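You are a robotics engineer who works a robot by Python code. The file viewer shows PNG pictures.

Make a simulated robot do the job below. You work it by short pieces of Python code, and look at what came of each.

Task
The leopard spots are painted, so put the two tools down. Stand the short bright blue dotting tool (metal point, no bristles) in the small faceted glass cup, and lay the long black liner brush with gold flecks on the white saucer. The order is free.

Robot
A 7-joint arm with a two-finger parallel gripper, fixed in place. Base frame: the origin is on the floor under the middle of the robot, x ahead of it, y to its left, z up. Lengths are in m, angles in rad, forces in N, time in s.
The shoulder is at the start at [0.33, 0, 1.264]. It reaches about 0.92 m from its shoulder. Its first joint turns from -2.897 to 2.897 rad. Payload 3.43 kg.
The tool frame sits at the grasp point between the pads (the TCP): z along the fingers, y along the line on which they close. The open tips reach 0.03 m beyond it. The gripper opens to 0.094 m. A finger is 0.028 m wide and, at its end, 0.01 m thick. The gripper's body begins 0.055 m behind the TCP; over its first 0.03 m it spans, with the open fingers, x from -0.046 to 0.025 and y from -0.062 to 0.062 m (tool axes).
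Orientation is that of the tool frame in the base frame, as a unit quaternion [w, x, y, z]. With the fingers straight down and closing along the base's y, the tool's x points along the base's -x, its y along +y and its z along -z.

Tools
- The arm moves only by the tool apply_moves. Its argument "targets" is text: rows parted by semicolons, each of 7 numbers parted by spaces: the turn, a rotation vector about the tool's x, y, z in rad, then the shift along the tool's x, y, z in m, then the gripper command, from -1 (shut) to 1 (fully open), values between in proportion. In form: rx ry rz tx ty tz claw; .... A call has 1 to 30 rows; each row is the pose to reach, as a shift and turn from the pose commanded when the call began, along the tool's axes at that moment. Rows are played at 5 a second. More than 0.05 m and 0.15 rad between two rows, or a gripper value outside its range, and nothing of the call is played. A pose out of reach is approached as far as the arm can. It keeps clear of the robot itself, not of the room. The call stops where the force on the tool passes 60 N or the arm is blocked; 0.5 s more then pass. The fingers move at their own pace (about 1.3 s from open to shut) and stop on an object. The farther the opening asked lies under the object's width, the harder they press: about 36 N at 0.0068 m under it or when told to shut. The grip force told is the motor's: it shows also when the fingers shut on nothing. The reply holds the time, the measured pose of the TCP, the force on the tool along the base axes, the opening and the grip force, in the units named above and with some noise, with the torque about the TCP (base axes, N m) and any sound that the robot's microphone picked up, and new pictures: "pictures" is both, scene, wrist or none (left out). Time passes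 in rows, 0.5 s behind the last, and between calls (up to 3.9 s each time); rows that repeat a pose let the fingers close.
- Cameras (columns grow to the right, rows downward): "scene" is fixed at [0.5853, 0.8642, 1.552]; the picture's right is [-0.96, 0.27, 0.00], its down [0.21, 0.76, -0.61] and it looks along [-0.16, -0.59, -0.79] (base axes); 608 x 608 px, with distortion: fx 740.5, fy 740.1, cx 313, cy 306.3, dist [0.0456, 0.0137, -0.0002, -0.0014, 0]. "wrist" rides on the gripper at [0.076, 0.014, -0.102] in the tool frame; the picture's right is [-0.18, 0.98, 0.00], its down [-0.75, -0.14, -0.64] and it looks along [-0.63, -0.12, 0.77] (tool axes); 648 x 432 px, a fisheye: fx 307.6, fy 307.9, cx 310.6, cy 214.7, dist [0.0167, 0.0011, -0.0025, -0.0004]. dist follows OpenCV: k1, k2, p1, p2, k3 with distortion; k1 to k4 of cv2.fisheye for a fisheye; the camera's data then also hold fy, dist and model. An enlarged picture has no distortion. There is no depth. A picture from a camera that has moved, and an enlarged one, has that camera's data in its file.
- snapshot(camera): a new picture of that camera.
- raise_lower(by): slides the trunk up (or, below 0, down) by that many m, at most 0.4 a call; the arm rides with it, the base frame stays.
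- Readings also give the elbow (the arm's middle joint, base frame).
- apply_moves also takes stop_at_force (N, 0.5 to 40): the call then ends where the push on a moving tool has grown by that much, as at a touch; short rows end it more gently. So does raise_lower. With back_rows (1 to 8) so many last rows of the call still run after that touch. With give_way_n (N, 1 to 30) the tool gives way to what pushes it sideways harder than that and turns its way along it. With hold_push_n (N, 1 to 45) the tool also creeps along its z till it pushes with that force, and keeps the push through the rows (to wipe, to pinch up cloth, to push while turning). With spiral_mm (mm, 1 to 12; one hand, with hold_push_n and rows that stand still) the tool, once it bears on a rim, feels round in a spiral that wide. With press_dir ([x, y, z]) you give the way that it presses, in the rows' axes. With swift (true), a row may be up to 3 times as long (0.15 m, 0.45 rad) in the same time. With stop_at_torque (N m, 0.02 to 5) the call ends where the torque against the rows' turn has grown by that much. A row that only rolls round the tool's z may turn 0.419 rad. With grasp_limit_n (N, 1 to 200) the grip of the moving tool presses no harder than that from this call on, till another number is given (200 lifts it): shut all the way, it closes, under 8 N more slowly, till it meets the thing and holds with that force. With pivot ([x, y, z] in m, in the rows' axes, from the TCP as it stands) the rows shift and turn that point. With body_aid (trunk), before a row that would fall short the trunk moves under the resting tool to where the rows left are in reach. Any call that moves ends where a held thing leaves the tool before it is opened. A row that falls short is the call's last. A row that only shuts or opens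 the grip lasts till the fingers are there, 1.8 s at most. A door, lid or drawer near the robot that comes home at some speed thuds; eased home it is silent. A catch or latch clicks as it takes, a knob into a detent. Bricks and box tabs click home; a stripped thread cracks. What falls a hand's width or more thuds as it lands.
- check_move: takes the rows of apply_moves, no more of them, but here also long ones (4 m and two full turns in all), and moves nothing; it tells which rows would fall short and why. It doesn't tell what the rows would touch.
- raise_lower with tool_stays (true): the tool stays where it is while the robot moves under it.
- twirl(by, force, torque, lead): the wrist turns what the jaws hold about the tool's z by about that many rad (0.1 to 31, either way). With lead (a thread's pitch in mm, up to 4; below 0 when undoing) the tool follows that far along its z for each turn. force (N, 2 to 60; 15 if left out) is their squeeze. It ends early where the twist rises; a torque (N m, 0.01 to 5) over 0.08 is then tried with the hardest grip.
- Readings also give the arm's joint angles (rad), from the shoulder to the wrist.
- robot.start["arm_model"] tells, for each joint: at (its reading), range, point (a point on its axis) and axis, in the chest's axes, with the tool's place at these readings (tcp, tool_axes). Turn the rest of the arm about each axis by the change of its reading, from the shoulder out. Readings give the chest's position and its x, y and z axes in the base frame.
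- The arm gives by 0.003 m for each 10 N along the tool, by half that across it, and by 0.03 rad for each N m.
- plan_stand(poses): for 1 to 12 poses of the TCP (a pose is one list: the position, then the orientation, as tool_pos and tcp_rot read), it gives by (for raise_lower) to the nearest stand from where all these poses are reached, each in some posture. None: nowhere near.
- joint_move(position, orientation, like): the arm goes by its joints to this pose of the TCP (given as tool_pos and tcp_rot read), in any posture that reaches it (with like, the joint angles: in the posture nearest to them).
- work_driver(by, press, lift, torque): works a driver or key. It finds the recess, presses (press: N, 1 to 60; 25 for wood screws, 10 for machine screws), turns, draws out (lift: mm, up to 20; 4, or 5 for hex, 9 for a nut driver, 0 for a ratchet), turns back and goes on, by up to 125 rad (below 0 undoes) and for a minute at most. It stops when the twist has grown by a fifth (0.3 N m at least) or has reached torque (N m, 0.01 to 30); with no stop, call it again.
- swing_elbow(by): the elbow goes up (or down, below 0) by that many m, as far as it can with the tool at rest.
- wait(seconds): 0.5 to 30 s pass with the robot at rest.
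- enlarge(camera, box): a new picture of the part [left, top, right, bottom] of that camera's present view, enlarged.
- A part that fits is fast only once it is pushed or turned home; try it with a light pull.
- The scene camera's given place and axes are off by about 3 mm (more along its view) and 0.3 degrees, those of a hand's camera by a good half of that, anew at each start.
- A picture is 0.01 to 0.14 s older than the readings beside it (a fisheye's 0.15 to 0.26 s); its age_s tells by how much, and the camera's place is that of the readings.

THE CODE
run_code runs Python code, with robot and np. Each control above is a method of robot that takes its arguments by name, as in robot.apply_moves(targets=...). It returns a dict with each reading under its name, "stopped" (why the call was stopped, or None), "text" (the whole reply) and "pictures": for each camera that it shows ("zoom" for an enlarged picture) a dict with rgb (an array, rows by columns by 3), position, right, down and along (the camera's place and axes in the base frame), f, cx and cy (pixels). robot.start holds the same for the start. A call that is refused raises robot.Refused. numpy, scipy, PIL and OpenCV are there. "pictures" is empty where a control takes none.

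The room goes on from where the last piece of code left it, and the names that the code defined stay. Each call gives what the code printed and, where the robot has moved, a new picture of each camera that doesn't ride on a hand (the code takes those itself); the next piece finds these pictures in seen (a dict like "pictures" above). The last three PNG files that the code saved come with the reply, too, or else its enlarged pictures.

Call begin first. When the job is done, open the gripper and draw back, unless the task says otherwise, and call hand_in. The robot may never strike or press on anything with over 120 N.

Request:
begin()

```text
The code runs in /workdir/runs/start0.
clock: 0.0
tool_pos: [0.1737, 0.326, 1.0505]
tcp_rot: [0.0, -0.001, 1.0, -0.001]
contact_force: [-0.2, -0.1, -0.5]
torque: [0.0, 0.0, -0.02]
opening: 0.0942
finger_force: 0.0
joint angles: [-0.986, 1.449, -1.508, 2.084, -1.648, 1.686, -0.079]
elbow: [0.5032, 0.3274, 1.2236]
trunk travel left (down, up): [-0.459, 0.151]
chest position: [0.3305, 0.0002, 1.2631]
chest axes: [[1.0, 0.0, -0.0001], [0.0, 1.0, -0.0001], [0.0001, 0.0001, 1.0]]
at 0 s; pictures: scene
```

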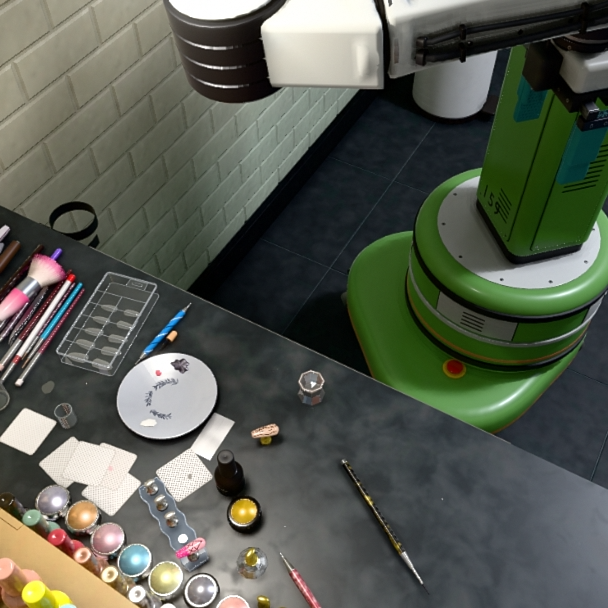

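```python
print(robot.start.keys())
print(robot.start['text'])
print(robot.start['arm_model'])
for k,v in robot.start['pictures'].items():
    print(k, {a:(b if a!='rgb' else b.shape) for a,b in v.items()})
from PIL import Image
r=robot.enlarge(camera='scene', box=[100,280,250,430])
Image.fromarray(r['pictures']['zoom']['rgb']).save('a.png')
print({a:(b if a!='rgb' else b.shape) for a,b in r['pictures']['zoom'].items()})
r=robot.enlarge(camera='scene', box=[260,340,360,440])
Image.fromarray(r['pictures']['zoom']['rgb']).save('b.png')
r=robot.enlarge(camera='scene', box=[300,440,460,600])
Image.fromarray(r['pictures']['zoom']['rgb']).save('c.png')
```

```text
dict_keys(['stopped', 'text', 'clock', 'tool_pos', 'tcp_rot', 'contact_force', 'torque', 'opening', 'finger_force', 'joint angles', 'elbow', 'trunk travel left (down, up)', 'chest position', 'chest axes', 'pictures', 'arm_model'])
clock: 0.0
tool_pos: [0.1737, 0.326, 1.0505]
tcp_rot: [0.0, -0.001, 1.0, -0.001]
contact_force: [-0.2, -0.1, -0.5]
torque: [0.0, 0.0, -0.02]
opening: 0.0942
finger_force: 0.0
joint angles: [-0.986, 1.449, -1.508, 2.084, -1.648, 1.686, -0.079]
elbow: [0.5032, 0.3274, 1.2236]
trunk travel left (down, up): [-0.459, 0.151]
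chest position: [0.3305, 0.0002, 1.2631]
chest axes: [[1.0, 0.0, -0.0001], [0.0, 1.0, -0.0001], [0.0001, 0.0001, 1.0]]
{'at': [-0.98681, 1.4481, -1.50779, 2.0848, -1.64707, 1.68581, -0.07802], 'range': [[-2.86234, 2.86234], [-1.15192, 2.16421], [-2.56563, 2.56563], [0.03491, 2.56563], [-2.86234, 2.86234], [-2.00713, 2.00713], [-3.00197, 3.00197]], 'point': [[-0.0001, -0.0002, 0.1002], [-0.0001, -0.0002, 0.0002], [0.0608, 0.092, -0.0133], [0.1718, 0.3279, -0.0427], [0.0701, 0.3734, -0.0335], [-0.1565, 0.3264, -0.0079], [-0.1565, 0.3264, -0.0779]], 'axis': [[0.0001, 0.0001, -1.0], [0.8343, -0.5513, 0.0], [0.5472, 0.828, -0.1222], [0.1198, 0.067, 0.9905], [-0.9904, 0.0777, 0.1145], [-0.0782, -0.9969, 0.0], [0.0001, 0.0, -1.0]], 'slides': [False, False, False, False, False, False, False], 'tcp': [-0.1565, 0.3264, -0.2129], 'tool_axes': [[-1.0, 0.0002, -0.0001], [0.0002, 1.0, 0.0], [0.0001, 0.0, -1.0]]}
scene {'position': array([0.5853, 0.8642, 1.552 ]), 'right': array([-0.9633,  0.2686,  0.    ]), 'down': array([ 0.2125,  0.7622, -0.6115]), 'along': array([-0.1642, -0.589 , -0.7913]), 'f': 740.5, 'cx': 313.0, 'cy': 306.3, 'fy': 740.1, 'dist': array([ 0.0456,  0.0137, -0.0002, -0.0014,  0.    ]), 'model': 'radial', 'age_s': 0.047, 'rgb': (608, 608, 3)}
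wrist {'position': array([0.0983, 0.3402, 1.1526]), 'right': array([ 1.84e-01,  9.83e-01, -1.00e-04]), 'down': array([ 0.7542, -0.1412,  0.6413]), 'along': array([ 0.6303, -0.1181, -0.7673]), 'f': 307.6, 'cx': 310.6, 'cy': 214.7, 'fy': 307.9, 'dist': array([ 0.0167,  0.0011, -0.0025, -0.0004]), 'model': 'fisheye', 'age_s': 0.213, 'rgb': (432, 648, 3)}
{'position': array([0.5853, 0.8642, 1.552 ]), 'right': array([-0.9633,  0.2686,  0.    ]), 'down': array([ 0.2125,  0.7622, -0.6115]), 'along': array([-0.1642, -0.589 , -0.7913]), 'f': 3003.7, 'cx': 861.2, 'cy': 106.6, 'age_s': 0.047, 'rgb': (608, 608, 3)}
at 0 s; pictures: a.png, b.png, c.png
```

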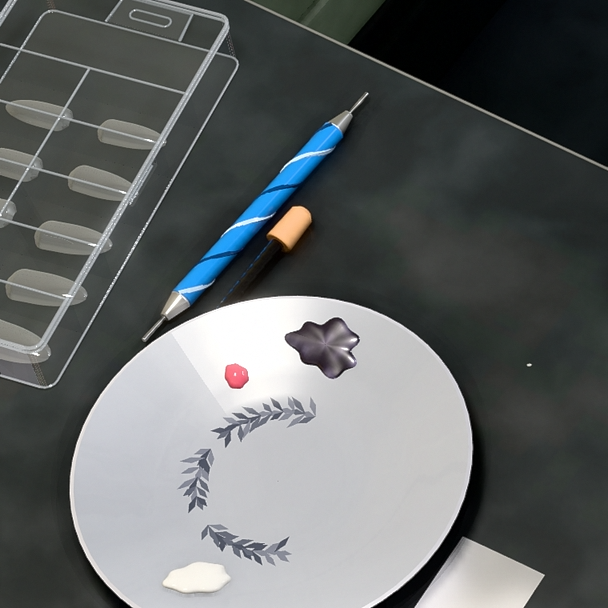

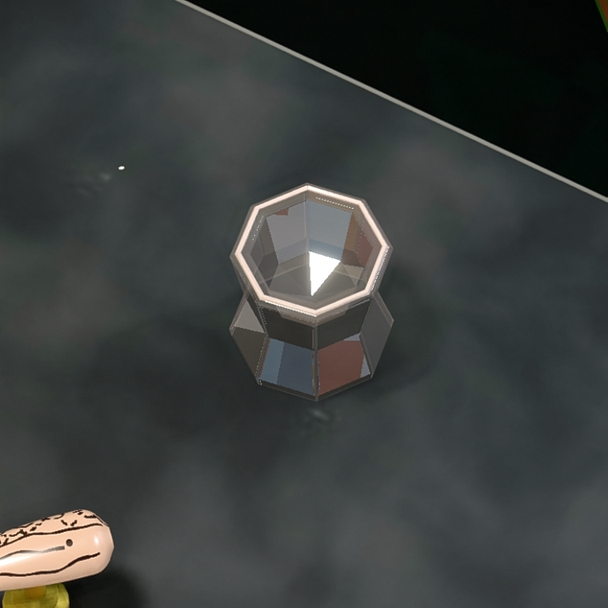

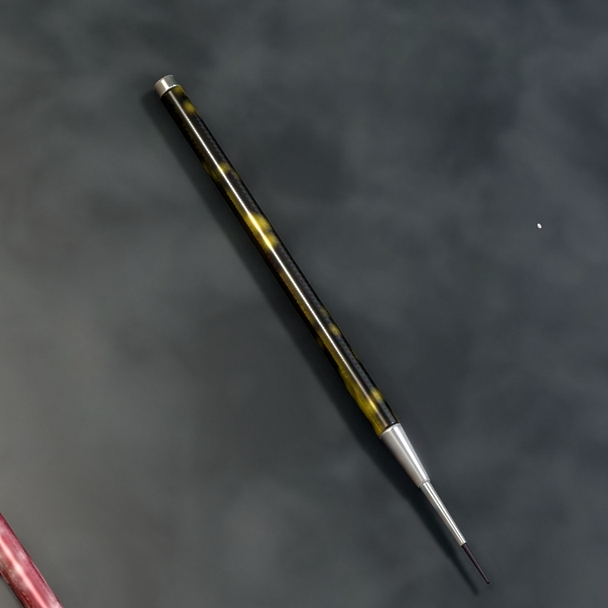

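```python
Image.fromarray(robot.start['pictures']['wrist']['rgb']).save('a.png')
r=robot.enlarge(camera='scene', box=[125,290,215,380])
Image.fromarray(r['pictures']['zoom']['rgb']).save('b.png')
r=robot.enlarge(camera='scene', box=[0,200,410,608])
Image.fromarray(r['pictures']['zoom']['rgb']).save('c.png')
```

```text
at 0 s; pictures: a.png, b.png, c.png
```

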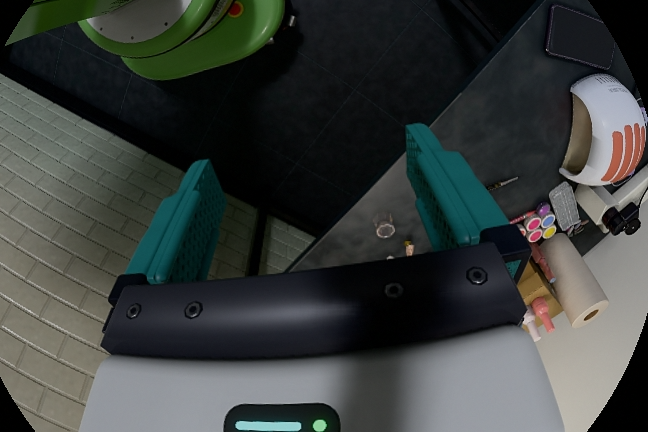

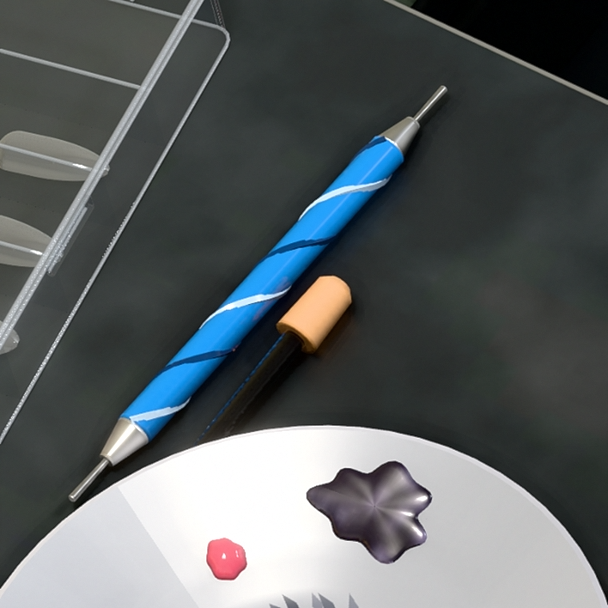

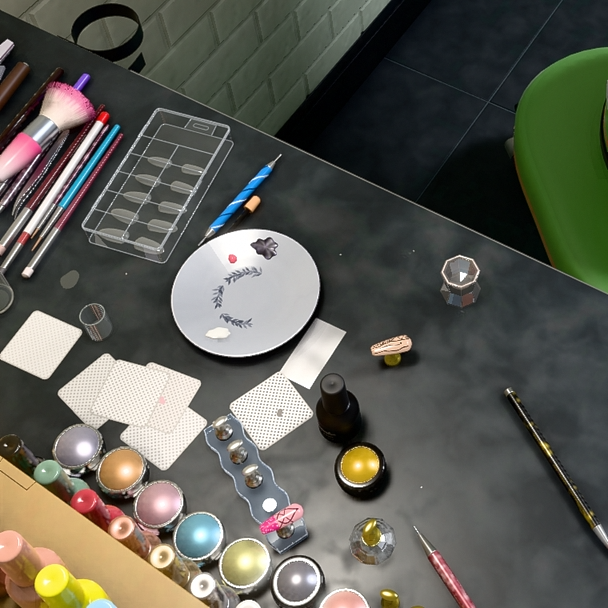

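```python
import cv2
from scipy.spatial.transform import Rotation as Rot
def ray(c,u,v):
    f=c['f']; fy=c.get('fy',f)
    K=np.array([[f,0,c['cx']],[0,fy,c['cy']],[0,0,1.]])
    p=np.array([[[u,v]]],float)
    if 'dist' in c and c.get('model')=='fisheye':
        n=cv2.fisheye.undistortPoints(p,K,np.array(c['dist'],float))[0,0]
    elif 'dist' in c:
        n=cv2.undistortPoints(p,K,np.array(c['dist'],float))[0,0]
    else:
        n=np.array([(u-c['cx'])/f,(v-c['cy'])/fy])
    d=n[0]*np.array(c['right'])+n[1]*np.array(c['down'])+np.array(c['along'])
    return np.array(c['position'],float), d/np.linalg.norm(d)
def proj(c,P):
    P=np.array(P,float)-c['position']
    q=np.array([P@c['right'],P@c['down'],P@c['along']])
    f=c['f']; fy=c.get('fy',f)
    K=np.array([[f,0,c['cx']],[0,fy,c['cy']],[0,0,1.]])
    if 'dist' in c and c.get('model')=='fisheye':
        return cv2.fisheye.projectPoints(q.reshape(1,1,3),np.zeros(3),np.zeros(3),K,np.array(c['dist'],float))[0][0,0]
    d=np.array(c['dist'],float) if 'dist' in c else np.zeros(5)
    return cv2.projectPoints(q.reshape(1,1,3),np.zeros(3),np.zeros(3),K,d)[0][0,0]
def onz(c,u,v,z):
    o,d=ray(c,u,v); return o+d*(z-o[2])/d[2]
def tri(*rs):
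    A=np.zeros((3,3));b=np.zeros(3)
    for o,d in rs:
        M=np.eye(3)-np.outer(d,d);A+=M;b+=M@o
    p=np.linalg.solve(A,b)
    return p,[float(np.linalg.norm(np.cross(p-o,d))) for o,d in rs]
np.set_printoptions(precision=4,suppress=True)
S0=robot.start['pictures']['scene'];W0=robot.start['pictures']['wrist']
print(tri(ray(S0,311,381),ray(W0,385,231)))
print(tri(ray(S0,423,584),ray(W0,519,177)))
r=robot.enlarge(camera='wrist', box=[340,160,540,300])
Image.fromarray(r['pictures']['zoom']['rgb']).save('a.png')
Z=r['pictures']['zoom']
print({a:(b if a!='rgb' else b.shape) for a,b in Z.items()})
```

```text
(array([0.4594, 0.4001, 0.7822]), [0.0012629146548078095, 0.0012629146548077258])
(array([0.4071, 0.6576, 0.756 ]), [0.0008640343882036313, 0.0008640343882034516])
{'position': array([0.0983, 0.3402, 1.1526]), 'right': array([ 0.184 ,  0.983 , -0.0001]), 'down': array([ 0.7542, -0.1412,  0.6413]), 'along': array([ 0.6303, -0.1181, -0.7673]), 'f': 766.6, 'cx': -73.8, 'cy': 274.0, 'age_s': 0.213, 'rgb': (648, 648, 3)}
at 0 s; pictures: a.png
```

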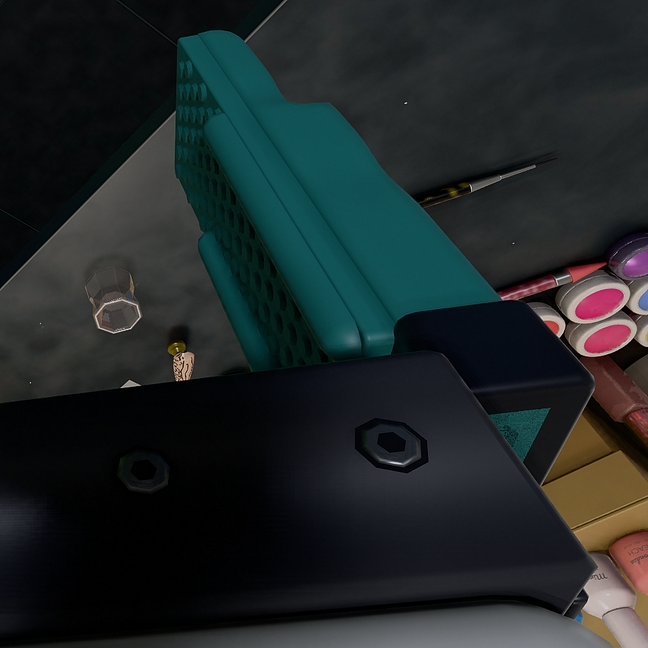

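```python
for n,(u,v,z) in dict(blue_far=(190,303,.755),blue_near=(136,363,.755),orange=(172,337,.755),saucer=(167,396,.765),sL=(117,400,.765),sR=(218,392,.765),sT=(172,352,.765),sB=(163,439,.765),cuptop=(311,381,.782),cupbase=(311,393,.75),brush_end=(343,460,.755),brush_tip=(423,585,.755),edge1=(0,206,.75),edge2=(608,490,.75),nail=(265,432,.77),bottle=(227,457,.81),box1=(157,284,.765),box2=(115,370,.765)).items():
    print(n,onz(S0,u,v,z))
```

```text
blue_far [0.5798 0.2205 0.755 ]
blue_near [0.6627 0.2985 0.755 ]
orange [0.6122 0.2703 0.755 ]
saucer [0.6315 0.3642 0.765 ]
sL [0.6907 0.3533 0.765 ]
sR [0.5704 0.3755 0.765 ]
sT [0.6155 0.3012 0.765 ]
sB [0.6448 0.4211 0.765 ]
cuptop [0.4588 0.4013 0.782 ]
cupbase [0.4582 0.399  0.75  ]
brush_end [0.4471 0.4995 0.755 ]
brush_tip [0.4079 0.6577 0.755 ]
edge1 [ 0.8227 -0.0443  0.75  ]
edge2 [0.1659 0.6126 0.75  ]
nail [0.5277 0.4473 0.77  ]
bottle [0.5776 0.4871 0.81  ]
box1 [0.6176 0.1837 0.765 ]
box2 [0.6882 0.3091 0.765 ]
at 0 s; pictures: none, as the robot has not moved
```

```python
ST={'r':robot.start,'claw':1.0}
def q2R(q): return Rot.from_quat([q[1],q[2],q[3],q[0]]).as_matrix()
def R2q(R):
    q=Rot.from_matrix(R).as_quat(); return [float(q[3]),float(q[0]),float(q[1]),float(q[2])]
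def pose():
    r=ST['r']; return np.array(r['tool_pos'],float), q2R(r['tcp_rot'])
def Rdown(yaw):
    # yaw: direction (deg) of the tool's -x in the base plane
    return Rot.from_euler('z',yaw,degrees=True).as_matrix()@np.diag([-1.,1,-1])
def rows_to(p,R,claw=None,step=0.03,rstep=0.1,hold=0,p0=None,R0=None):
    if p0 is None: p0,R0=pose()
    if R is None: R=R0
    if claw is None: claw=ST['claw']
    t=R0.T@(np.array(p,float)-p0); rv=Rot.from_matrix(R0.T@R).as_rotvec()
    n=int(max(1,np.ceil(np.linalg.norm(t)/step),np.ceil(np.linalg.norm(rv)/rstep)))
    rows=[list(rv*(i+1)/n)+list(t*(i+1)/n)+[claw] for i in range(n)]
    rows+= [rows[-1]]*hold
    return rows
def fmt(rows): return '; '.join(' '.join('%.5f'%x for x in r) for r in rows)
def show(r):
    print('t',r['clock'],'pos',r['tool_pos'],'rot',r['tcp_rot'],'F',r['contact_force'],'T',r['torque'],'open',r['opening'],'grip',r['finger_force'],'stop',r['stopped'])
    print('  q',r['joint angles'],'elbow',r['elbow'],'chest',r['chest position'])
    for l in r['text'].split('\n'):
        if any(w in l.lower() for w in ['sound','heard','short','thud','click','micro']): print('  !!',l)
def goto(p,R=None,claw=None,step=0.03,rstep=0.1,hold=0,**kw):
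    rows=rows_to(p,R,claw,step,rstep,hold)
    assert len(rows)<=30,len(rows)
    r=robot.apply_moves(targets=fmt(rows),**kw)
    ST['r']=r; ST['claw']=rows[-1][-1]; show(r); return r
def check(p,R=None,step=0.03,rstep=0.1):
    r=robot.check_move(targets=fmt(rows_to(p,R,None,step,rstep))); print(r['text']); return r
def snap(cam='wrist',fn=None):
    c=robot.snapshot(camera=cam)['pictures'][cam]
    if fn: Image.fromarray(c['rgb']).save(fn)
    return c
def zoom(cam,box,fn=None):
    c=robot.enlarge(camera=cam,box=[int(round(b)) for b in box])['pictures']['zoom']
    if fn: Image.fromarray(c['rgb']).save(fn)
    return c
print(robot.start['tool_pos'],robot.start['tcp_rot'])
check([0.45,0.39,0.95],Rdown(43))
check([0.60,0.24,0.95],Rdown(43))
check([0.60,0.24,0.783],Rdown(43))
```

```text
[0.1737, 0.326, 1.0505] [0.0, -0.001, 1.0, -0.001]
every row is in reach
every row is in reach
every row is in reach
at 0 s; pictures: scene
```

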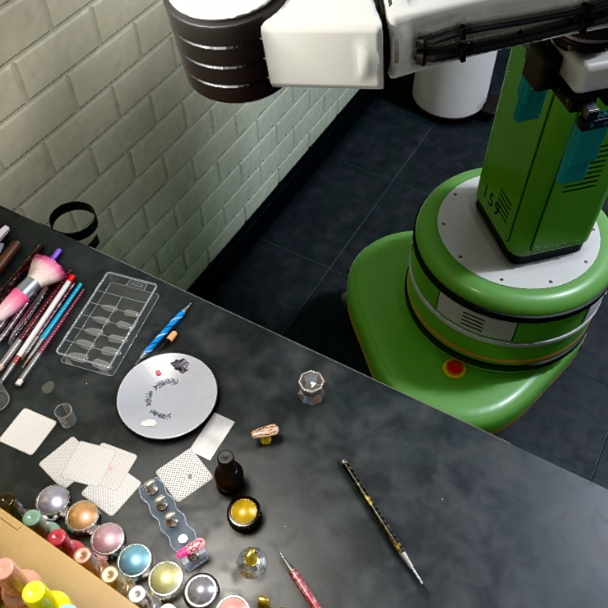

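```python
print(onz(S0,215,282,0),onz(S0,375,100,0))
r=goto([0.42,0.36,0.98],Rdown(43),pictures='wrist')
W1=snap('wrist','a.png')
```

```text
[ 0.497  -0.4428 -0.    ] [-0.173  -1.0791  0.    ]
t 2.4 pos [0.4213, 0.3595, 0.9803] rot [0.0, -0.367, 0.93, 0.001] F [0.0, 1.0, -0.9] T [0.03, 0.0, 0.04] open 0.0942 grip 0.1 stop None
  q [-0.304, 1.457, -1.707, 2.032, -1.735, 1.499, -1.543] elbow [0.6719, 0.145, 1.2138] chest [0.3306, 0.0013, 1.2616]
at 2 s; pictures: scene, a.png
```

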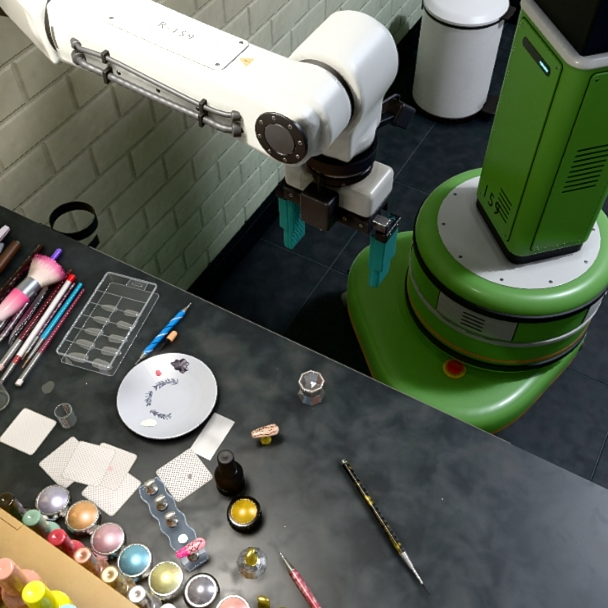

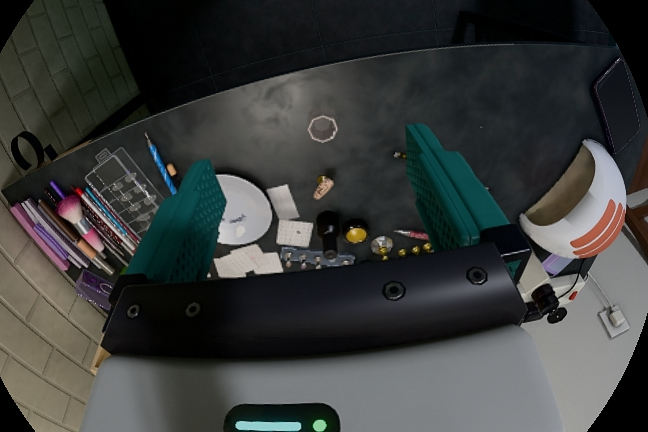

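```python
Zc1=zoom('wrist',[293,100,353,160],'a.png')
Zb1=zoom('wrist',[120,120,210,210],'b.png')
Zs=zoom('scene',[281,358,341,418],'c.png')
for c in (Zc1,Zb1,Zs): print({a:(b if a!='rgb' else b.shape) for a,b in c.items()})
```

```text
{'position': array([0.3562, 0.3172, 1.082 ]), 'right': array([-0.5342,  0.8453, -0.0003]), 'down': array([0.6468, 0.4091, 0.6437]), 'along': array([ 0.5442,  0.3437, -0.7653]), 'f': 2417.3, 'cx': 220.7, 'cy': 1015.0, 'age_s': 0.206, 'rgb': (648, 648, 3)}
{'position': array([0.3562, 0.3172, 1.082 ]), 'right': array([-0.5342,  0.8453, -0.0003]), 'down': array([0.6468, 0.4091, 0.6437]), 'along': array([ 0.5442,  0.3437, -0.7653]), 'f': 1640.7, 'cx': 1203.5, 'cy': 635.4, 'age_s': 0.206, 'rgb': (648, 648, 3)}
{'position': array([0.5853, 0.8642, 1.552 ]), 'right': array([-0.9633,  0.2686,  0.    ]), 'down': array([ 0.2125,  0.7622, -0.6115]), 'along': array([-0.1642, -0.589 , -0.7913]), 'f': 7505.0, 'cx': 323.8, 'cy': -524.0, 'age_s': 0.041, 'rgb': (608, 608, 3)}
at 2 s; pictures: a.png, b.png, c.png
```

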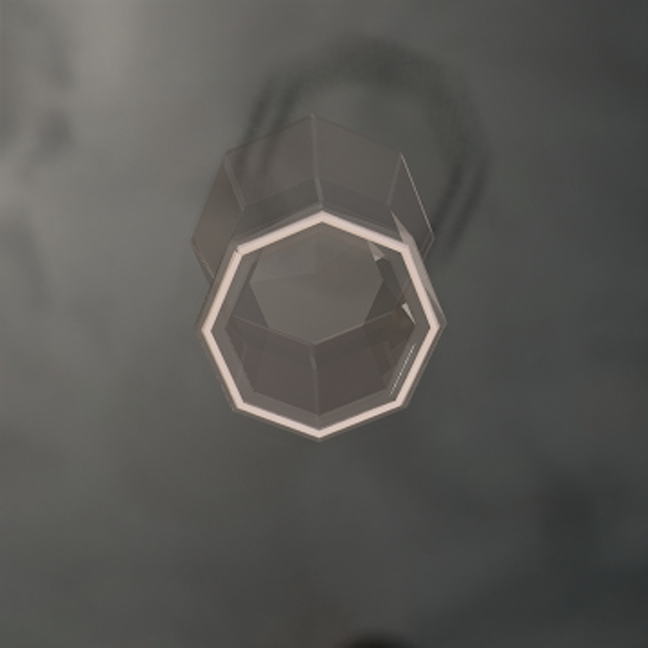

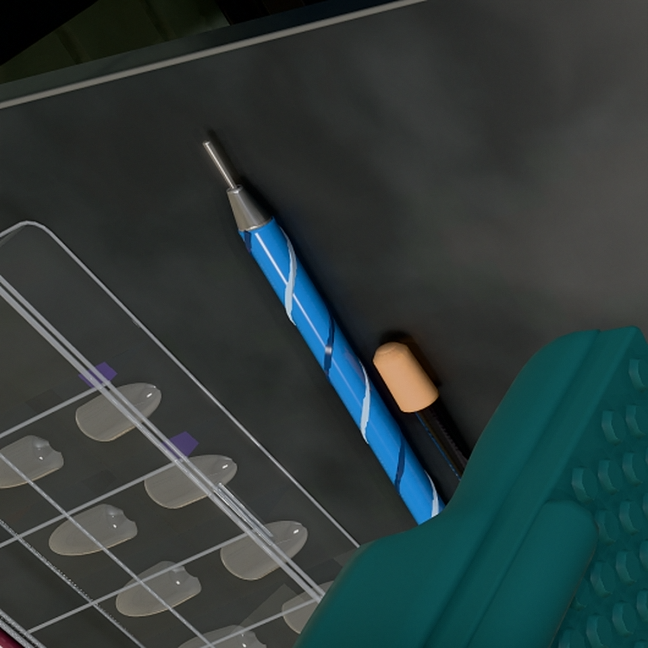

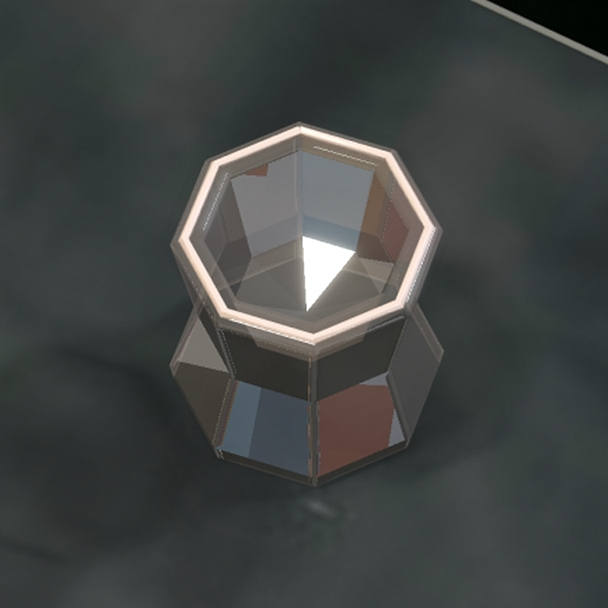

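```python
rimW=[(323,205),(413,243),(445,324),(407,406),(319,441),(234,408),(197,330),(232,245)]
rimS=[(301,121),(396,150),(442,230),(410,312),(314,345),(217,320),(170,245),(205,160)]
print(tri(ray(Zc1,*np.mean(rimW,0)),ray(Zs,*np.mean(rimS,0))))
print(tri(ray(Zc1,313,239),ray(Zs,307,363)))
print('blue tip',tri(ray(Zb1,207,143),ray(S0,190.5,303)))
r=goto([0.445,0.385,0.86],Rdown(43),pictures='wrist')
W2=snap('wrist','a.png')
u,v=proj(W2,[0.459,0.40,0.768]);print(u,v)
Zc2=zoom('wrist',[u-45,v-45,u+45,v+45],'b.png')
```

```text
(array([0.4605, 0.4009, 0.7829]), [0.002270084313611332, 0.0022700843136112393])
(array([0.4608, 0.401 , 0.7537]), [0.002471290350181696, 0.002471290350181717])
blue tip (array([0.5805, 0.2213, 0.7598]), [0.002861499390239253, 0.002861499390239133])
t 4.4 pos [0.4441, 0.3853, 0.8583] rot [0.002, -0.366, 0.931, 0.0] F [0.3, -0.3, -0.1] T [0.07, 0.01, 0.02] open 0.0942 grip 0.1 stop None
  q [-0.321, 1.297, -1.88, 1.798, -1.918, 1.344, -1.688] elbow [0.6542, 0.1447, 1.149] chest [0.3302, 0.0017, 1.2632]
319.1097253973355 141.278926059799
at 4 s; pictures: scene, a.png, b.png
```

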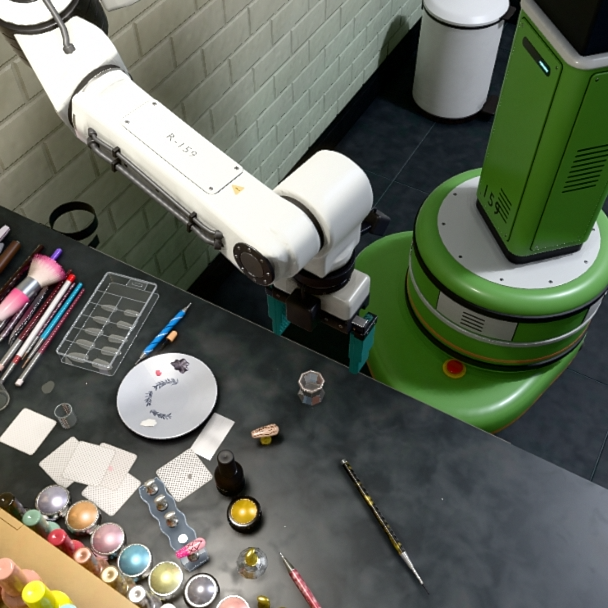

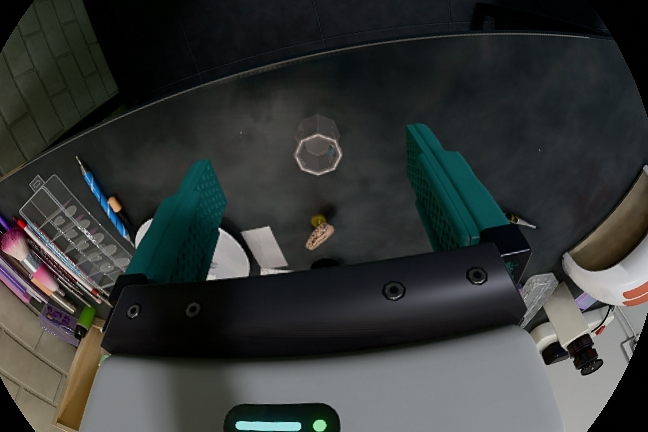

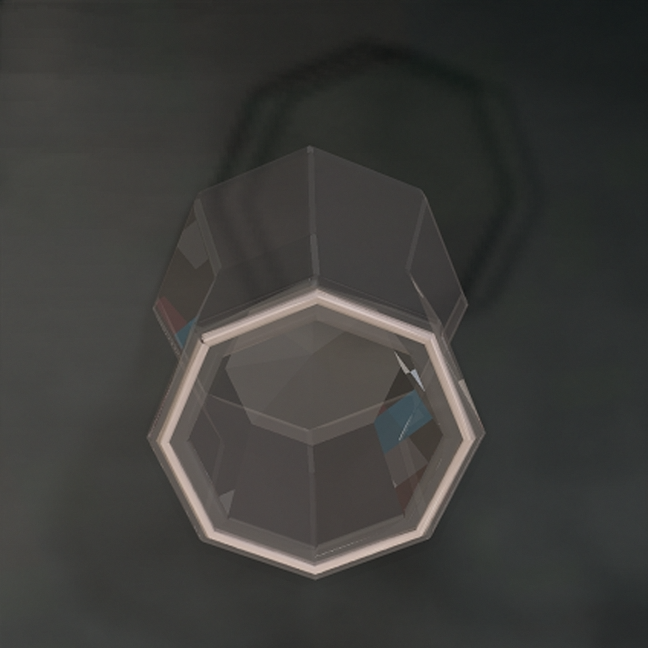

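```python
r=goto([0.47,0.39,0.87],Rdown(-47),pictures='wrist',hold=2)
W3=snap('wrist','a.png')
u,v=proj(W3,[0.459,0.40,0.768]);print(u,v)
Zc3=zoom('wrist',[u-45,v-45,u+45,v+45],'b.png')
print(W3['position'],Zc3['position'])
```

```text
t 8.1 pos [0.4695, 0.3896, 0.871] rot [-0.001, 0.402, 0.916, -0.003] F [-0.7, 0.6, 0.5] T [-0.05, -0.01, -0.03] open 0.0942 grip 0.1 stop None
  q [-0.227, 1.122, -1.689, 1.778, -2.028, 1.559, -0.279] elbow [0.6445, 0.1106, 1.0994] chest [0.332, -0.0005, 1.2622]
303.7201659539036 91.21236435231968
[0.43   0.457  0.9755] [0.43   0.457  0.9755]
at 8 s; pictures: scene, a.png, b.png
```

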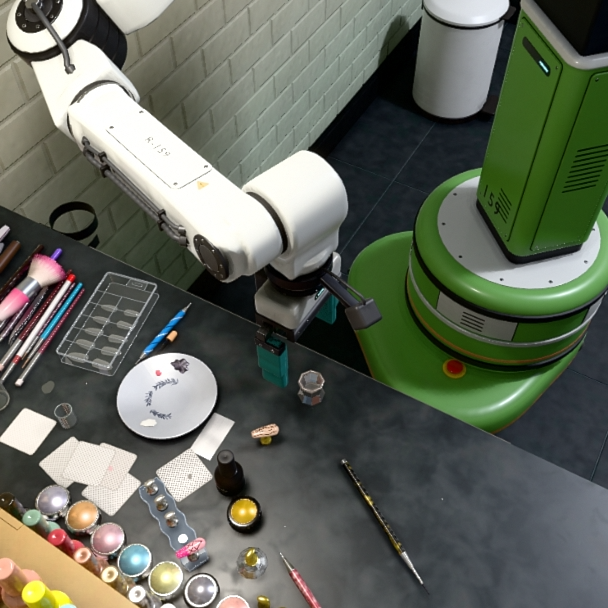

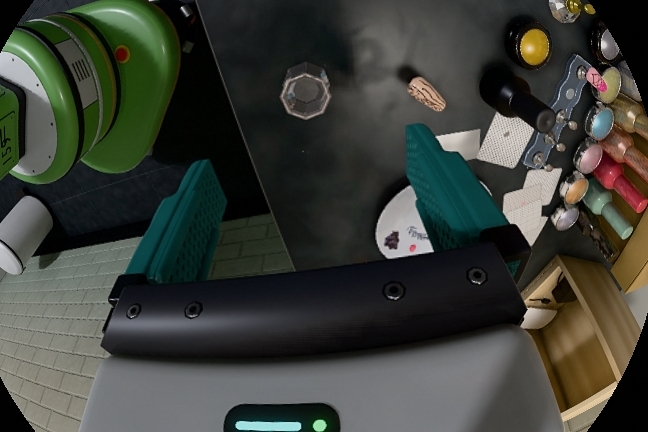

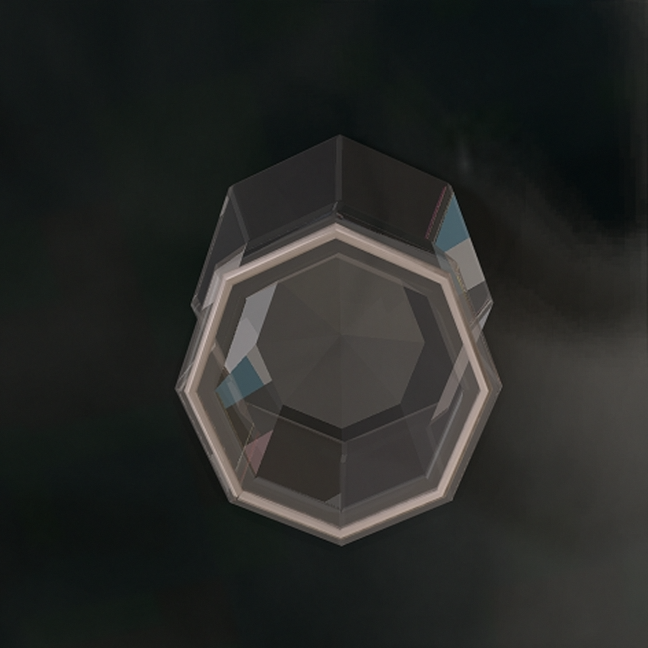

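```python
R3=pose()
r=goto([0.475,0.41,0.87],Rdown(-137),pictures='wrist',hold=2)
W4=snap('wrist','a.png')
u,v=proj(W4,[0.459,0.40,0.768]);print(u,v)
Zc4=zoom('wrist',[u-45,v-45,u+45,v+45],'b.png')
print(W4['position'],Zc4['position'])
```

```text
t 11.8 pos [0.4758, 0.4105, 0.8716] rot [-0.002, 0.93, 0.368, 0.001] F [-0.7, 0.5, -0.2] T [-0.01, -0.03, -0.03] open 0.0942 grip 0.1 stop None
  q [-0.243, 0.929, -1.484, 1.733, -2.203, 1.733, 1.138] elbow [0.6104, 0.1067, 1.0443] chest [0.3297, -0.0001, 1.2629]
308.41811564691864 136.95482961996385
[0.5425 0.4507 0.9753] [0.5425 0.4507 0.9753]
at 12 s; pictures: scene, a.png, b.png
```

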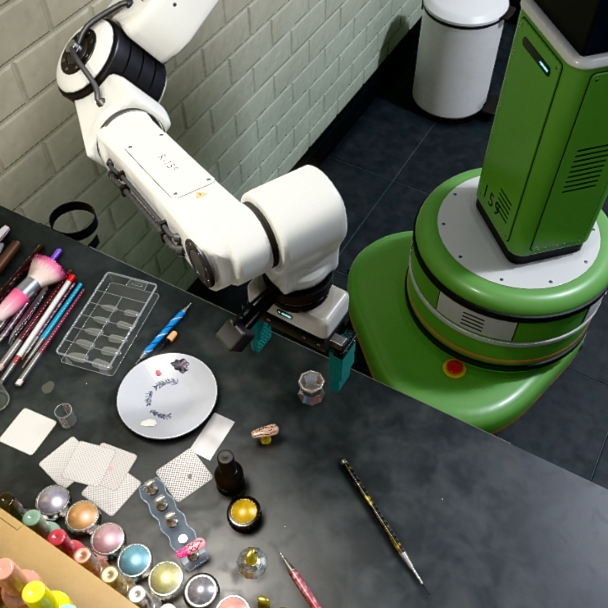

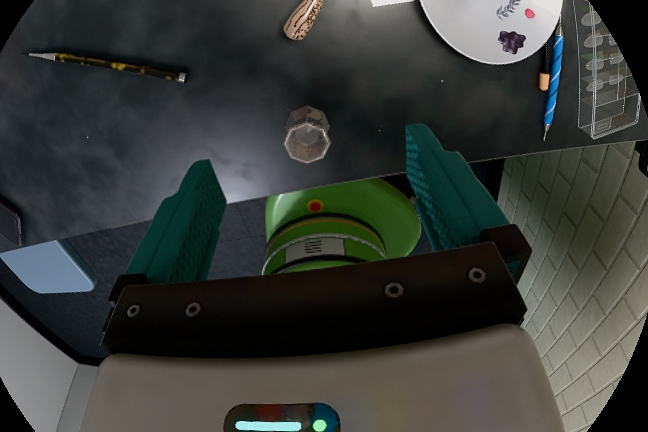

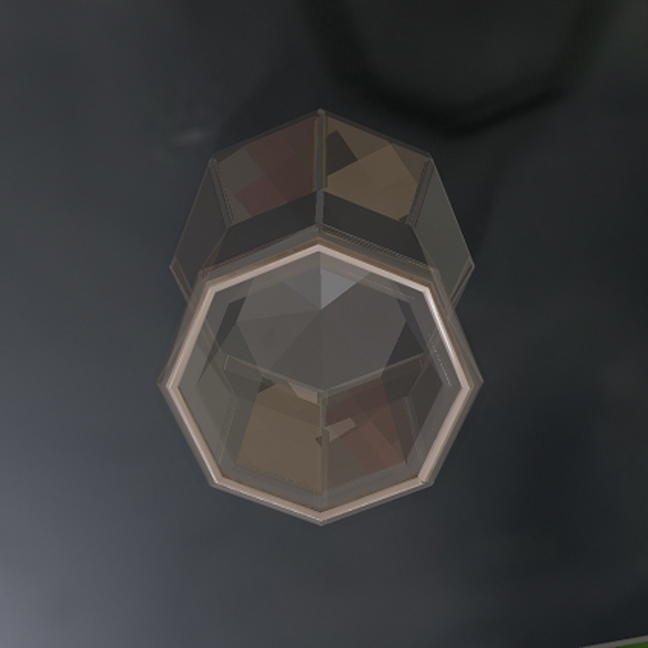

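```python
from scipy.optimize import least_squares
def speck(c,u,v,w=5):
    g=c['rgb'].astype(float).mean(2); u=int(round(u));v=int(round(v))
    if not(w<=u<g.shape[1]-w and w<=v<g.shape[0]-w): return None
    p=g[v-w:v+w+1,u-w:u+w+1]; p=p-np.median(p)
    j,i=np.unravel_index(p.argmax(),p.shape)
    m=np.zeros_like(p); m[max(j-1,0):j+2,max(i-1,0):i+2]=1
    q=np.clip(p,0,None)*m
    yy,xx=np.mgrid[-w:w+1,-w:w+1]
    return (u+(q*xx).sum()/q.sum(),v+(q*yy).sum()/q.sum(),p.max())
SP=[onz(W4,380,129,.752),onz(W4,441,81,.752),onz(W4,87,137,.752),onz(S0,285,527,.752)]
for k,P in enumerate(SP):
    print(k,P)
    for n,c in dict(S0=S0,W1=W1,W2=W2,W3=W3,W4=W4).items():
        uv=proj(c,P); s=speck(c,*uv)
        print('   ',n,uv,None if s is None else np.round(s,1))
Zb4=zoom('wrist',[490,10,620,150],'a.png')
Zr4=zoom('wrist',[15,0,195,130],'b.png')
```

```text
0 [0.49   0.3527 0.752 ]
    S0 [277.4662 367.917 ] [277.1 368.8  17. ]
    W1 [274.2806 116.8046] [269.5 113.   19.3]
    W2 [243.645  134.0527] [240.6 132.1  41.7]
    W3 [306.299  151.7469] [302.5 150.9  48. ]
    W4 [380.0062 128.9783] [379.2 130.2  60. ]
1 [0.5505 0.339  0.752 ]
    S0 [228.9208 370.009 ] [229.1 374.7   6.7]
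    W1 [241.0765 151.1266] [245.5 146.9   7. ]
    W2 [200.5091 182.7958] [203.7 178.3  26. ]
    W3 [355.3283 194.9059] [359.7 191.1   3.3]
    W4 [440.9965  80.9843] [441.8  80.4  82.7]
2 [0.353  0.5774 0.752 ]
    S0 [442.7741 502.0041] [441.8 498.6  78. ]
    W1 [485.2188 129.556 ] [480.7 126.8  58.7]
    W2 [541.7286 151.8879] [539.1 149.5  65. ]
    W3 [ 310.0892 -181.8696] None
    W4 [ 87.0048 136.9597] [ 87.2 136.9 116.3]
3 [0.5319 0.5577 0.752 ]
    S0 [284.9811 527.0341] [284.4 526.   50. ]
    W1 [387.2702 214.4324] [391.5 209.3   4.3]
    W2 [404.2993 261.3378] [399.5 256.   30. ]
    W3 [505.0647 -16.3245] None
    W4 [169.6012 -51.7078] None
at 12 s; pictures: a.png, b.png
```

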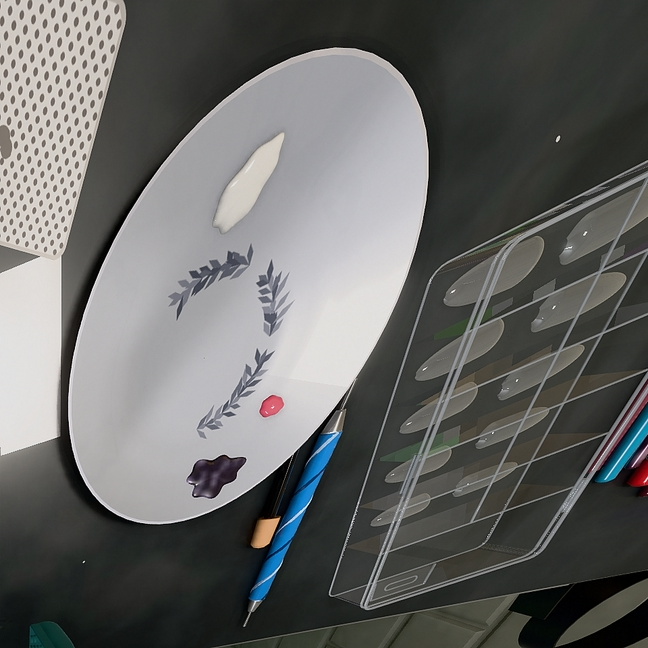

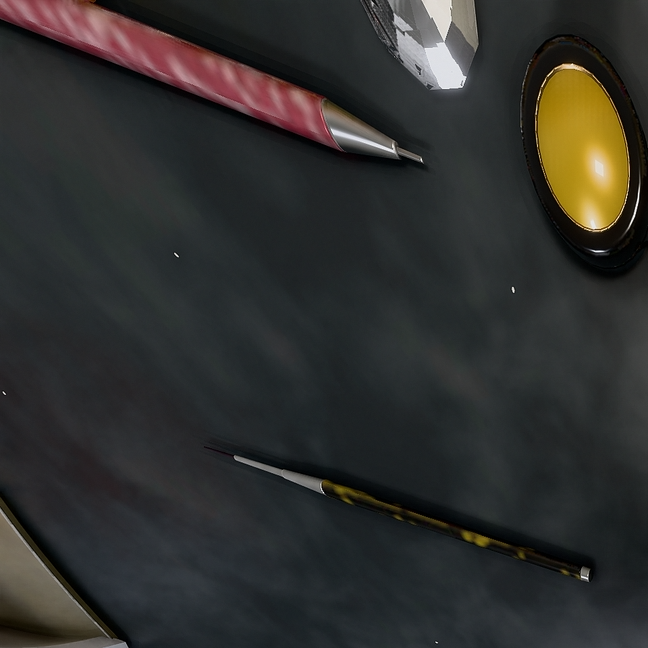

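```python
def adj(c,x):
    B=np.array([c['right'],c['down'],c['along']]).T
    B=Rot.from_matrix(B).as_matrix()
    B2=B@Rot.from_rotvec(x[:3]).as_matrix()
    d=dict(c); d['position']=np.array(c['position'])+B@x[3:6]
    d['right'],d['down'],d['along']=B2.T
    return d
views={'S':[S0,Zs],'1':[W1,Zc1,Zb1],'2':[W2,Zc2],'3':[W3,Zc3],'4':[W4,Zc4,Zb4,Zr4]}
cupobs=[('1',Zc1,'rim',rimW),('1',Zc1,'base',[(313,115),(403,153),(433,238),(225,153),(192,240)]),
('2',Zc2,'rim',[(317,279),(441,328),(485,434),(433,540),(316,579),(201,541),(147,437),(195,332)]),('2',Zc2,'base',[(311,147),(424,190),(468,303),(198,193),(153,305)]),
('3',Zc3,'rim',[(336,216),(455,266),(503,387),(454,500),(341,546),(229,502),(175,390),(218,268)]),('3',Zc3,'base',[(340,135),(452,185),(493,302),(230,188),(191,305)]),
('3',Zc3,'fc',[(341,340)]),('3',Zc3,'fe',[(423,342),(401,402),(342,428),(283,404),(257,345)]),
('3',Zc3,'in',[(338,254),(433,293),(466,388),(429,477),(341,512),(251,478),(211,390),(246,297)]),
('4',Zc4,'rim',[(319,228),(438,272),(484,381),(433,485),(322,526),(211,488),(157,385),(201,275)]),('4',Zc4,'base',[(321,109),(430,155),(474,264),(212,158),(170,267)]),
('4',Zc4,'fc',[(321,308)]),('4',Zc4,'fe',[(407,306),(383,366),(322,390),(261,368),(235,309)]),
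('S',Zs,'rim',rimS),('S',Zs,'base',[(316,486),(408,447),(444,355),(218,457),(170,370)]),('S',Zs,'fc',[(308,310)]),('S',Zs,'fe',[(303,237),(355,251)])]
spobs=[(0,'S',S0,(277.1,368.8)),(0,'1',W1,(269.5,113)),(0,'2',W2,(240.6,132.1)),(0,'3',W3,(302.5,150.9)),(0,'4',W4,(379.2,130.2)),
(2,'S',S0,(441.8,498.6)),(2,'1',W1,(480.7,126.8)),(2,'2',W2,(539.1,149.5)),(2,'4',W4,(87.2,136.9)),(2,'4',Zr4,(436,642.5)),
(1,'4',W4,(441.8,80.4)),(1,'4',Zb4,(84,562)),(3,'S',S0,(284.4,526)),(3,'4',Zr4,(513,290))]
keys=['1','2','3','4']
def unpack(x):
    return dict(w=x[0:6],s=x[6:12],v={k:x[12+6*i:18+6*i] for i,k in enumerate(keys)},cup=x[36:48],sp=x[48:56].reshape(4,2),zt=x[56])
def cam(k,c,U):
    return adj(c,U['s']) if k=='S' else adj(c,U['w']+U['v'][k])
def cupverts(U,kind):
    cx,cy,ph,zr,Rr,zb,Rb,zfc,zfe,Rfe,Rin,_=U['cup']
    a=ph+np.arange(8)*np.pi/4
    R,z={'rim':(Rr,zr),'base':(Rb,zb),'fc':(0,zfc),'fe':(Rfe,zfe),'in':(Rin,zr)}[kind]
    return np.c_[cx+R*np.cos(a),cy+R*np.sin(a),np.full(8,z)]
def res(x):
    U=unpack(x);o=[]
    for k,c,kind,pts in cupobs:
        cc=cam(k,c,U);V=cupverts(U,kind)
        q=(V-cc['position'])@np.array([cc['right'],cc['down'],cc['along']]).T
        uv=q[:,:2]/q[:,2:]*cc['f']+[cc['cx'],cc['cy']]
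        for p in pts:
            d=uv-np.array(p); o+=list(d[np.argmin((d**2).sum(1))]/2.)
    for i,k,c,p in spobs:
        o+=list((proj(cam(k,c,U),[*U['sp'][i],U['zt']])-np.array(p))/(0.4 if 'dist' in c else 1.))
    o+=list(U['w']/[.003,.003,.003,.002,.002,.002])+list(U['s']/[.005,.005,.005,.003,.003,.005])
    for k in keys:o+=list(U['v'][k]/[.002,.002,.002,.0005,.0005,.0005])
    o.append(U['cup'][-1])
    return np.array(o)
x0=np.r_[np.zeros(36),0.460,0.400,np.radians(43),0.783,0.0165,0.752,0.0165,0.764,0.766,0.009,0.013,0,np.array(SP)[:,:2].ravel(),0.752]
sol=least_squares(res,x0,x_scale=0.001,loss='soft_l1')
U=unpack(sol.x)
for k,v in U.items(): print(k,v)
print(np.sqrt(np.mean(sol.fun**2)),np.abs(sol.fun).max())
cov=np.linalg.inv(sol.jac.T@sol.jac); print(np.sqrt(np.diag(cov))[[0,1,2,3,4,5,36,37,39,56]])
```

```text
w [ 0.0008  0.0061  0.0022 -0.0006  0.0029  0.0009]
s [ 0.0053 -0.002   0.0004 -0.0011  0.001   0.0016]
v {'1': array([ 0.0008,  0.0005,  0.003 ,  0.0001, -0.0001, -0.0002]), '2': array([-0.0006, -0.0008,  0.0003,  0.    ,  0.0002,  0.0001]), '3': array([ 0.0004,  0.0009, -0.0018, -0.    ,  0.0003,  0.    ]), '4': array([-0.0002,  0.0007,  0.0001, -0.0001, -0.0002,  0.0001])}
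cup [ 0.4614  0.4012  0.5737  0.7899  0.016   0.7609  0.0167  0.773   0.7742
  0.009   0.0126 -0.    ]
sp [[0.4886 0.3519]
 [0.5496 0.3386]
 [0.3559 0.5709]
 [0.5338 0.5539]]
zt 0.7576023169877119
1.2195387996974147 8.482640164139212
[0.0025 0.003  0.0029 0.0006 0.002  0.002  0.0004 0.0004 0.0034 0.0035]
at 12 s; pictures: none, as the robot has not moved
```

```python
r=goto([0.50,0.40,0.90],Rdown(-60),pictures='none')
r=robot.swing_elbow(by=0.1); ST['r']=r; show(r)
check([0.615,0.38,0.89],Rdown(-45))
r=goto([0.615,0.38,0.89],Rdown(-45),pictures='none',hold=2)
W5=snap('wrist','a.png')
u,v=proj(W5,[0.631,0.364,0.768]);print(u,v)
Z5=zoom('wrist',[u-110,v-110,u+110,v+110],'b.png')
```

```text
t 15.0 pos [0.4991, 0.3997, 0.9002] rot [-0.001, 0.499, 0.866, 0.002] F [-0.3, 0.5, 0.3] T [-0.04, -0.01, -0.02] open 0.0942 grip 0.1 stop None
  q [-0.213, 1.175, -1.641, 1.749, -1.976, 1.574, -0.122] elbow [0.6581, 0.11, 1.1162] chest [0.3302, 0.0002, 1.2638]
t 16.2 pos [0.4994, 0.3998, 0.9] rot [0.001, 0.501, 0.866, 0.002] F [-0.2, 0.2, -0.1] T [0.02, 0.02, 0.02] open 0.0942 grip 0.0 stop None
  q [-0.298, 1.478, -1.923, 1.731, -1.73, 1.241, -0.019] elbow [0.6722, 0.1447, 1.2174] chest [0.3317, 0.0007, 1.2644]
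every row is in reach
t 17.5 pos [0.6159, 0.3791, 0.8893] rot [-0.002, 0.379, 0.926, 0.0] F [-0.2, -0.4, 0.3] T [-0.01, -0.01, 0.0] open 0.0942 grip 0.0 stop None
  q [-0.133, 1.487, -1.953, 1.56, -1.655, 1.189, -0.639] elbow [0.69, 0.082, 1.2187] chest [0.3316, 0.0007, 1.2644]
315.54915557102527 127.66877755268959
at 18 s; pictures: scene, a.png, b.png
```

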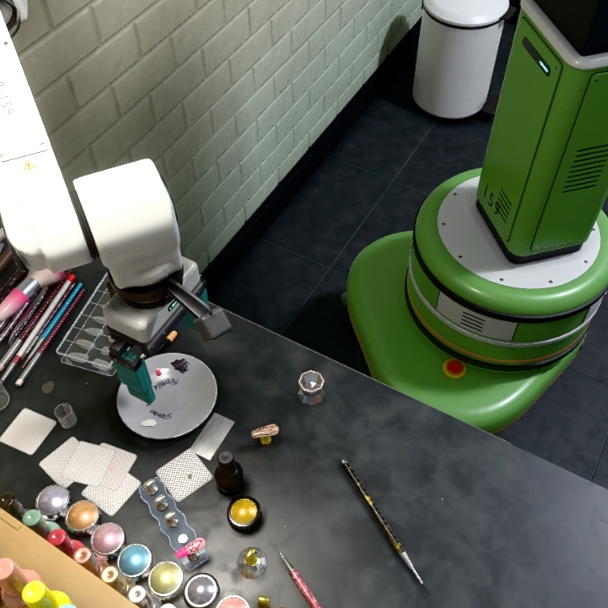

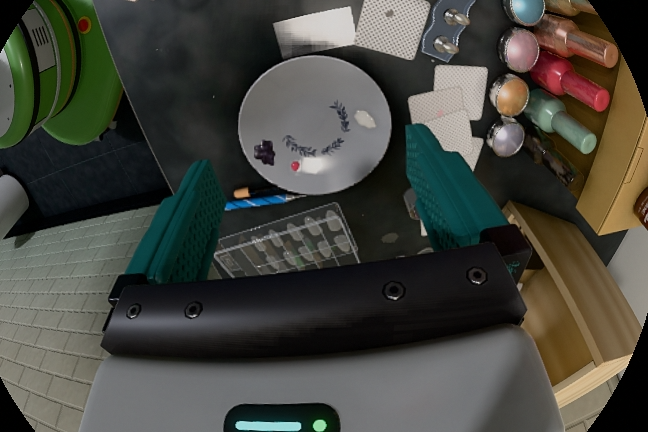

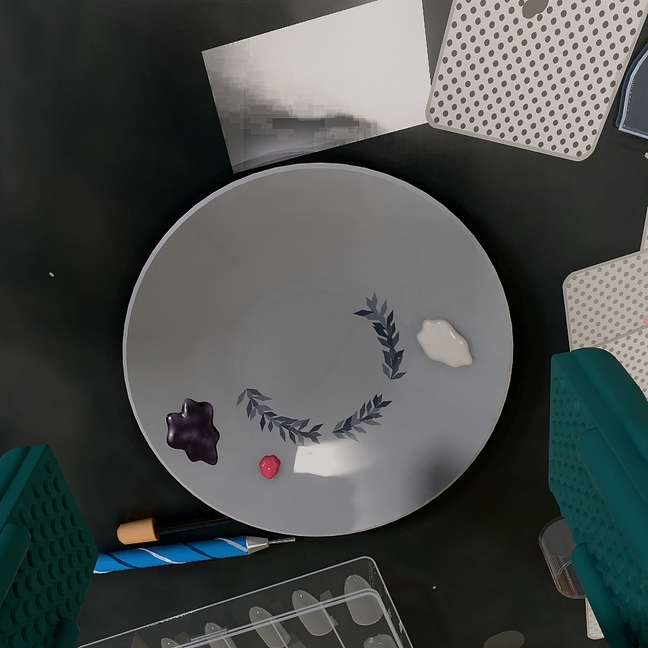

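```python
r=goto([0.625,0.285,0.88],Rdown(20),pictures='none',hold=2)
W6=snap('wrist','a.png')
u,v=proj(W6,[0.625,0.275,0.762]);print(u,v)
Z6=zoom('wrist',[u-100,v-100,u+100,v+100],'b.png')
```

```text
t 20.4 pos [0.624, 0.2857, 0.8802] rot [0.001, -0.171, 0.985, -0.001] F [0.3, 0.6, 0.7] T [-0.03, -0.04, -0.01] open 0.0942 grip 0.0 stop None
  q [0.072, 1.559, -2.068, 1.785, -1.702, 1.091, -1.735] elbow [0.7013, 0.0077, 1.2431] chest [0.3317, 0.0007, 1.2644]
295.0617224388273 101.34873096338208
at 20 s; pictures: scene, a.png, b.png
```

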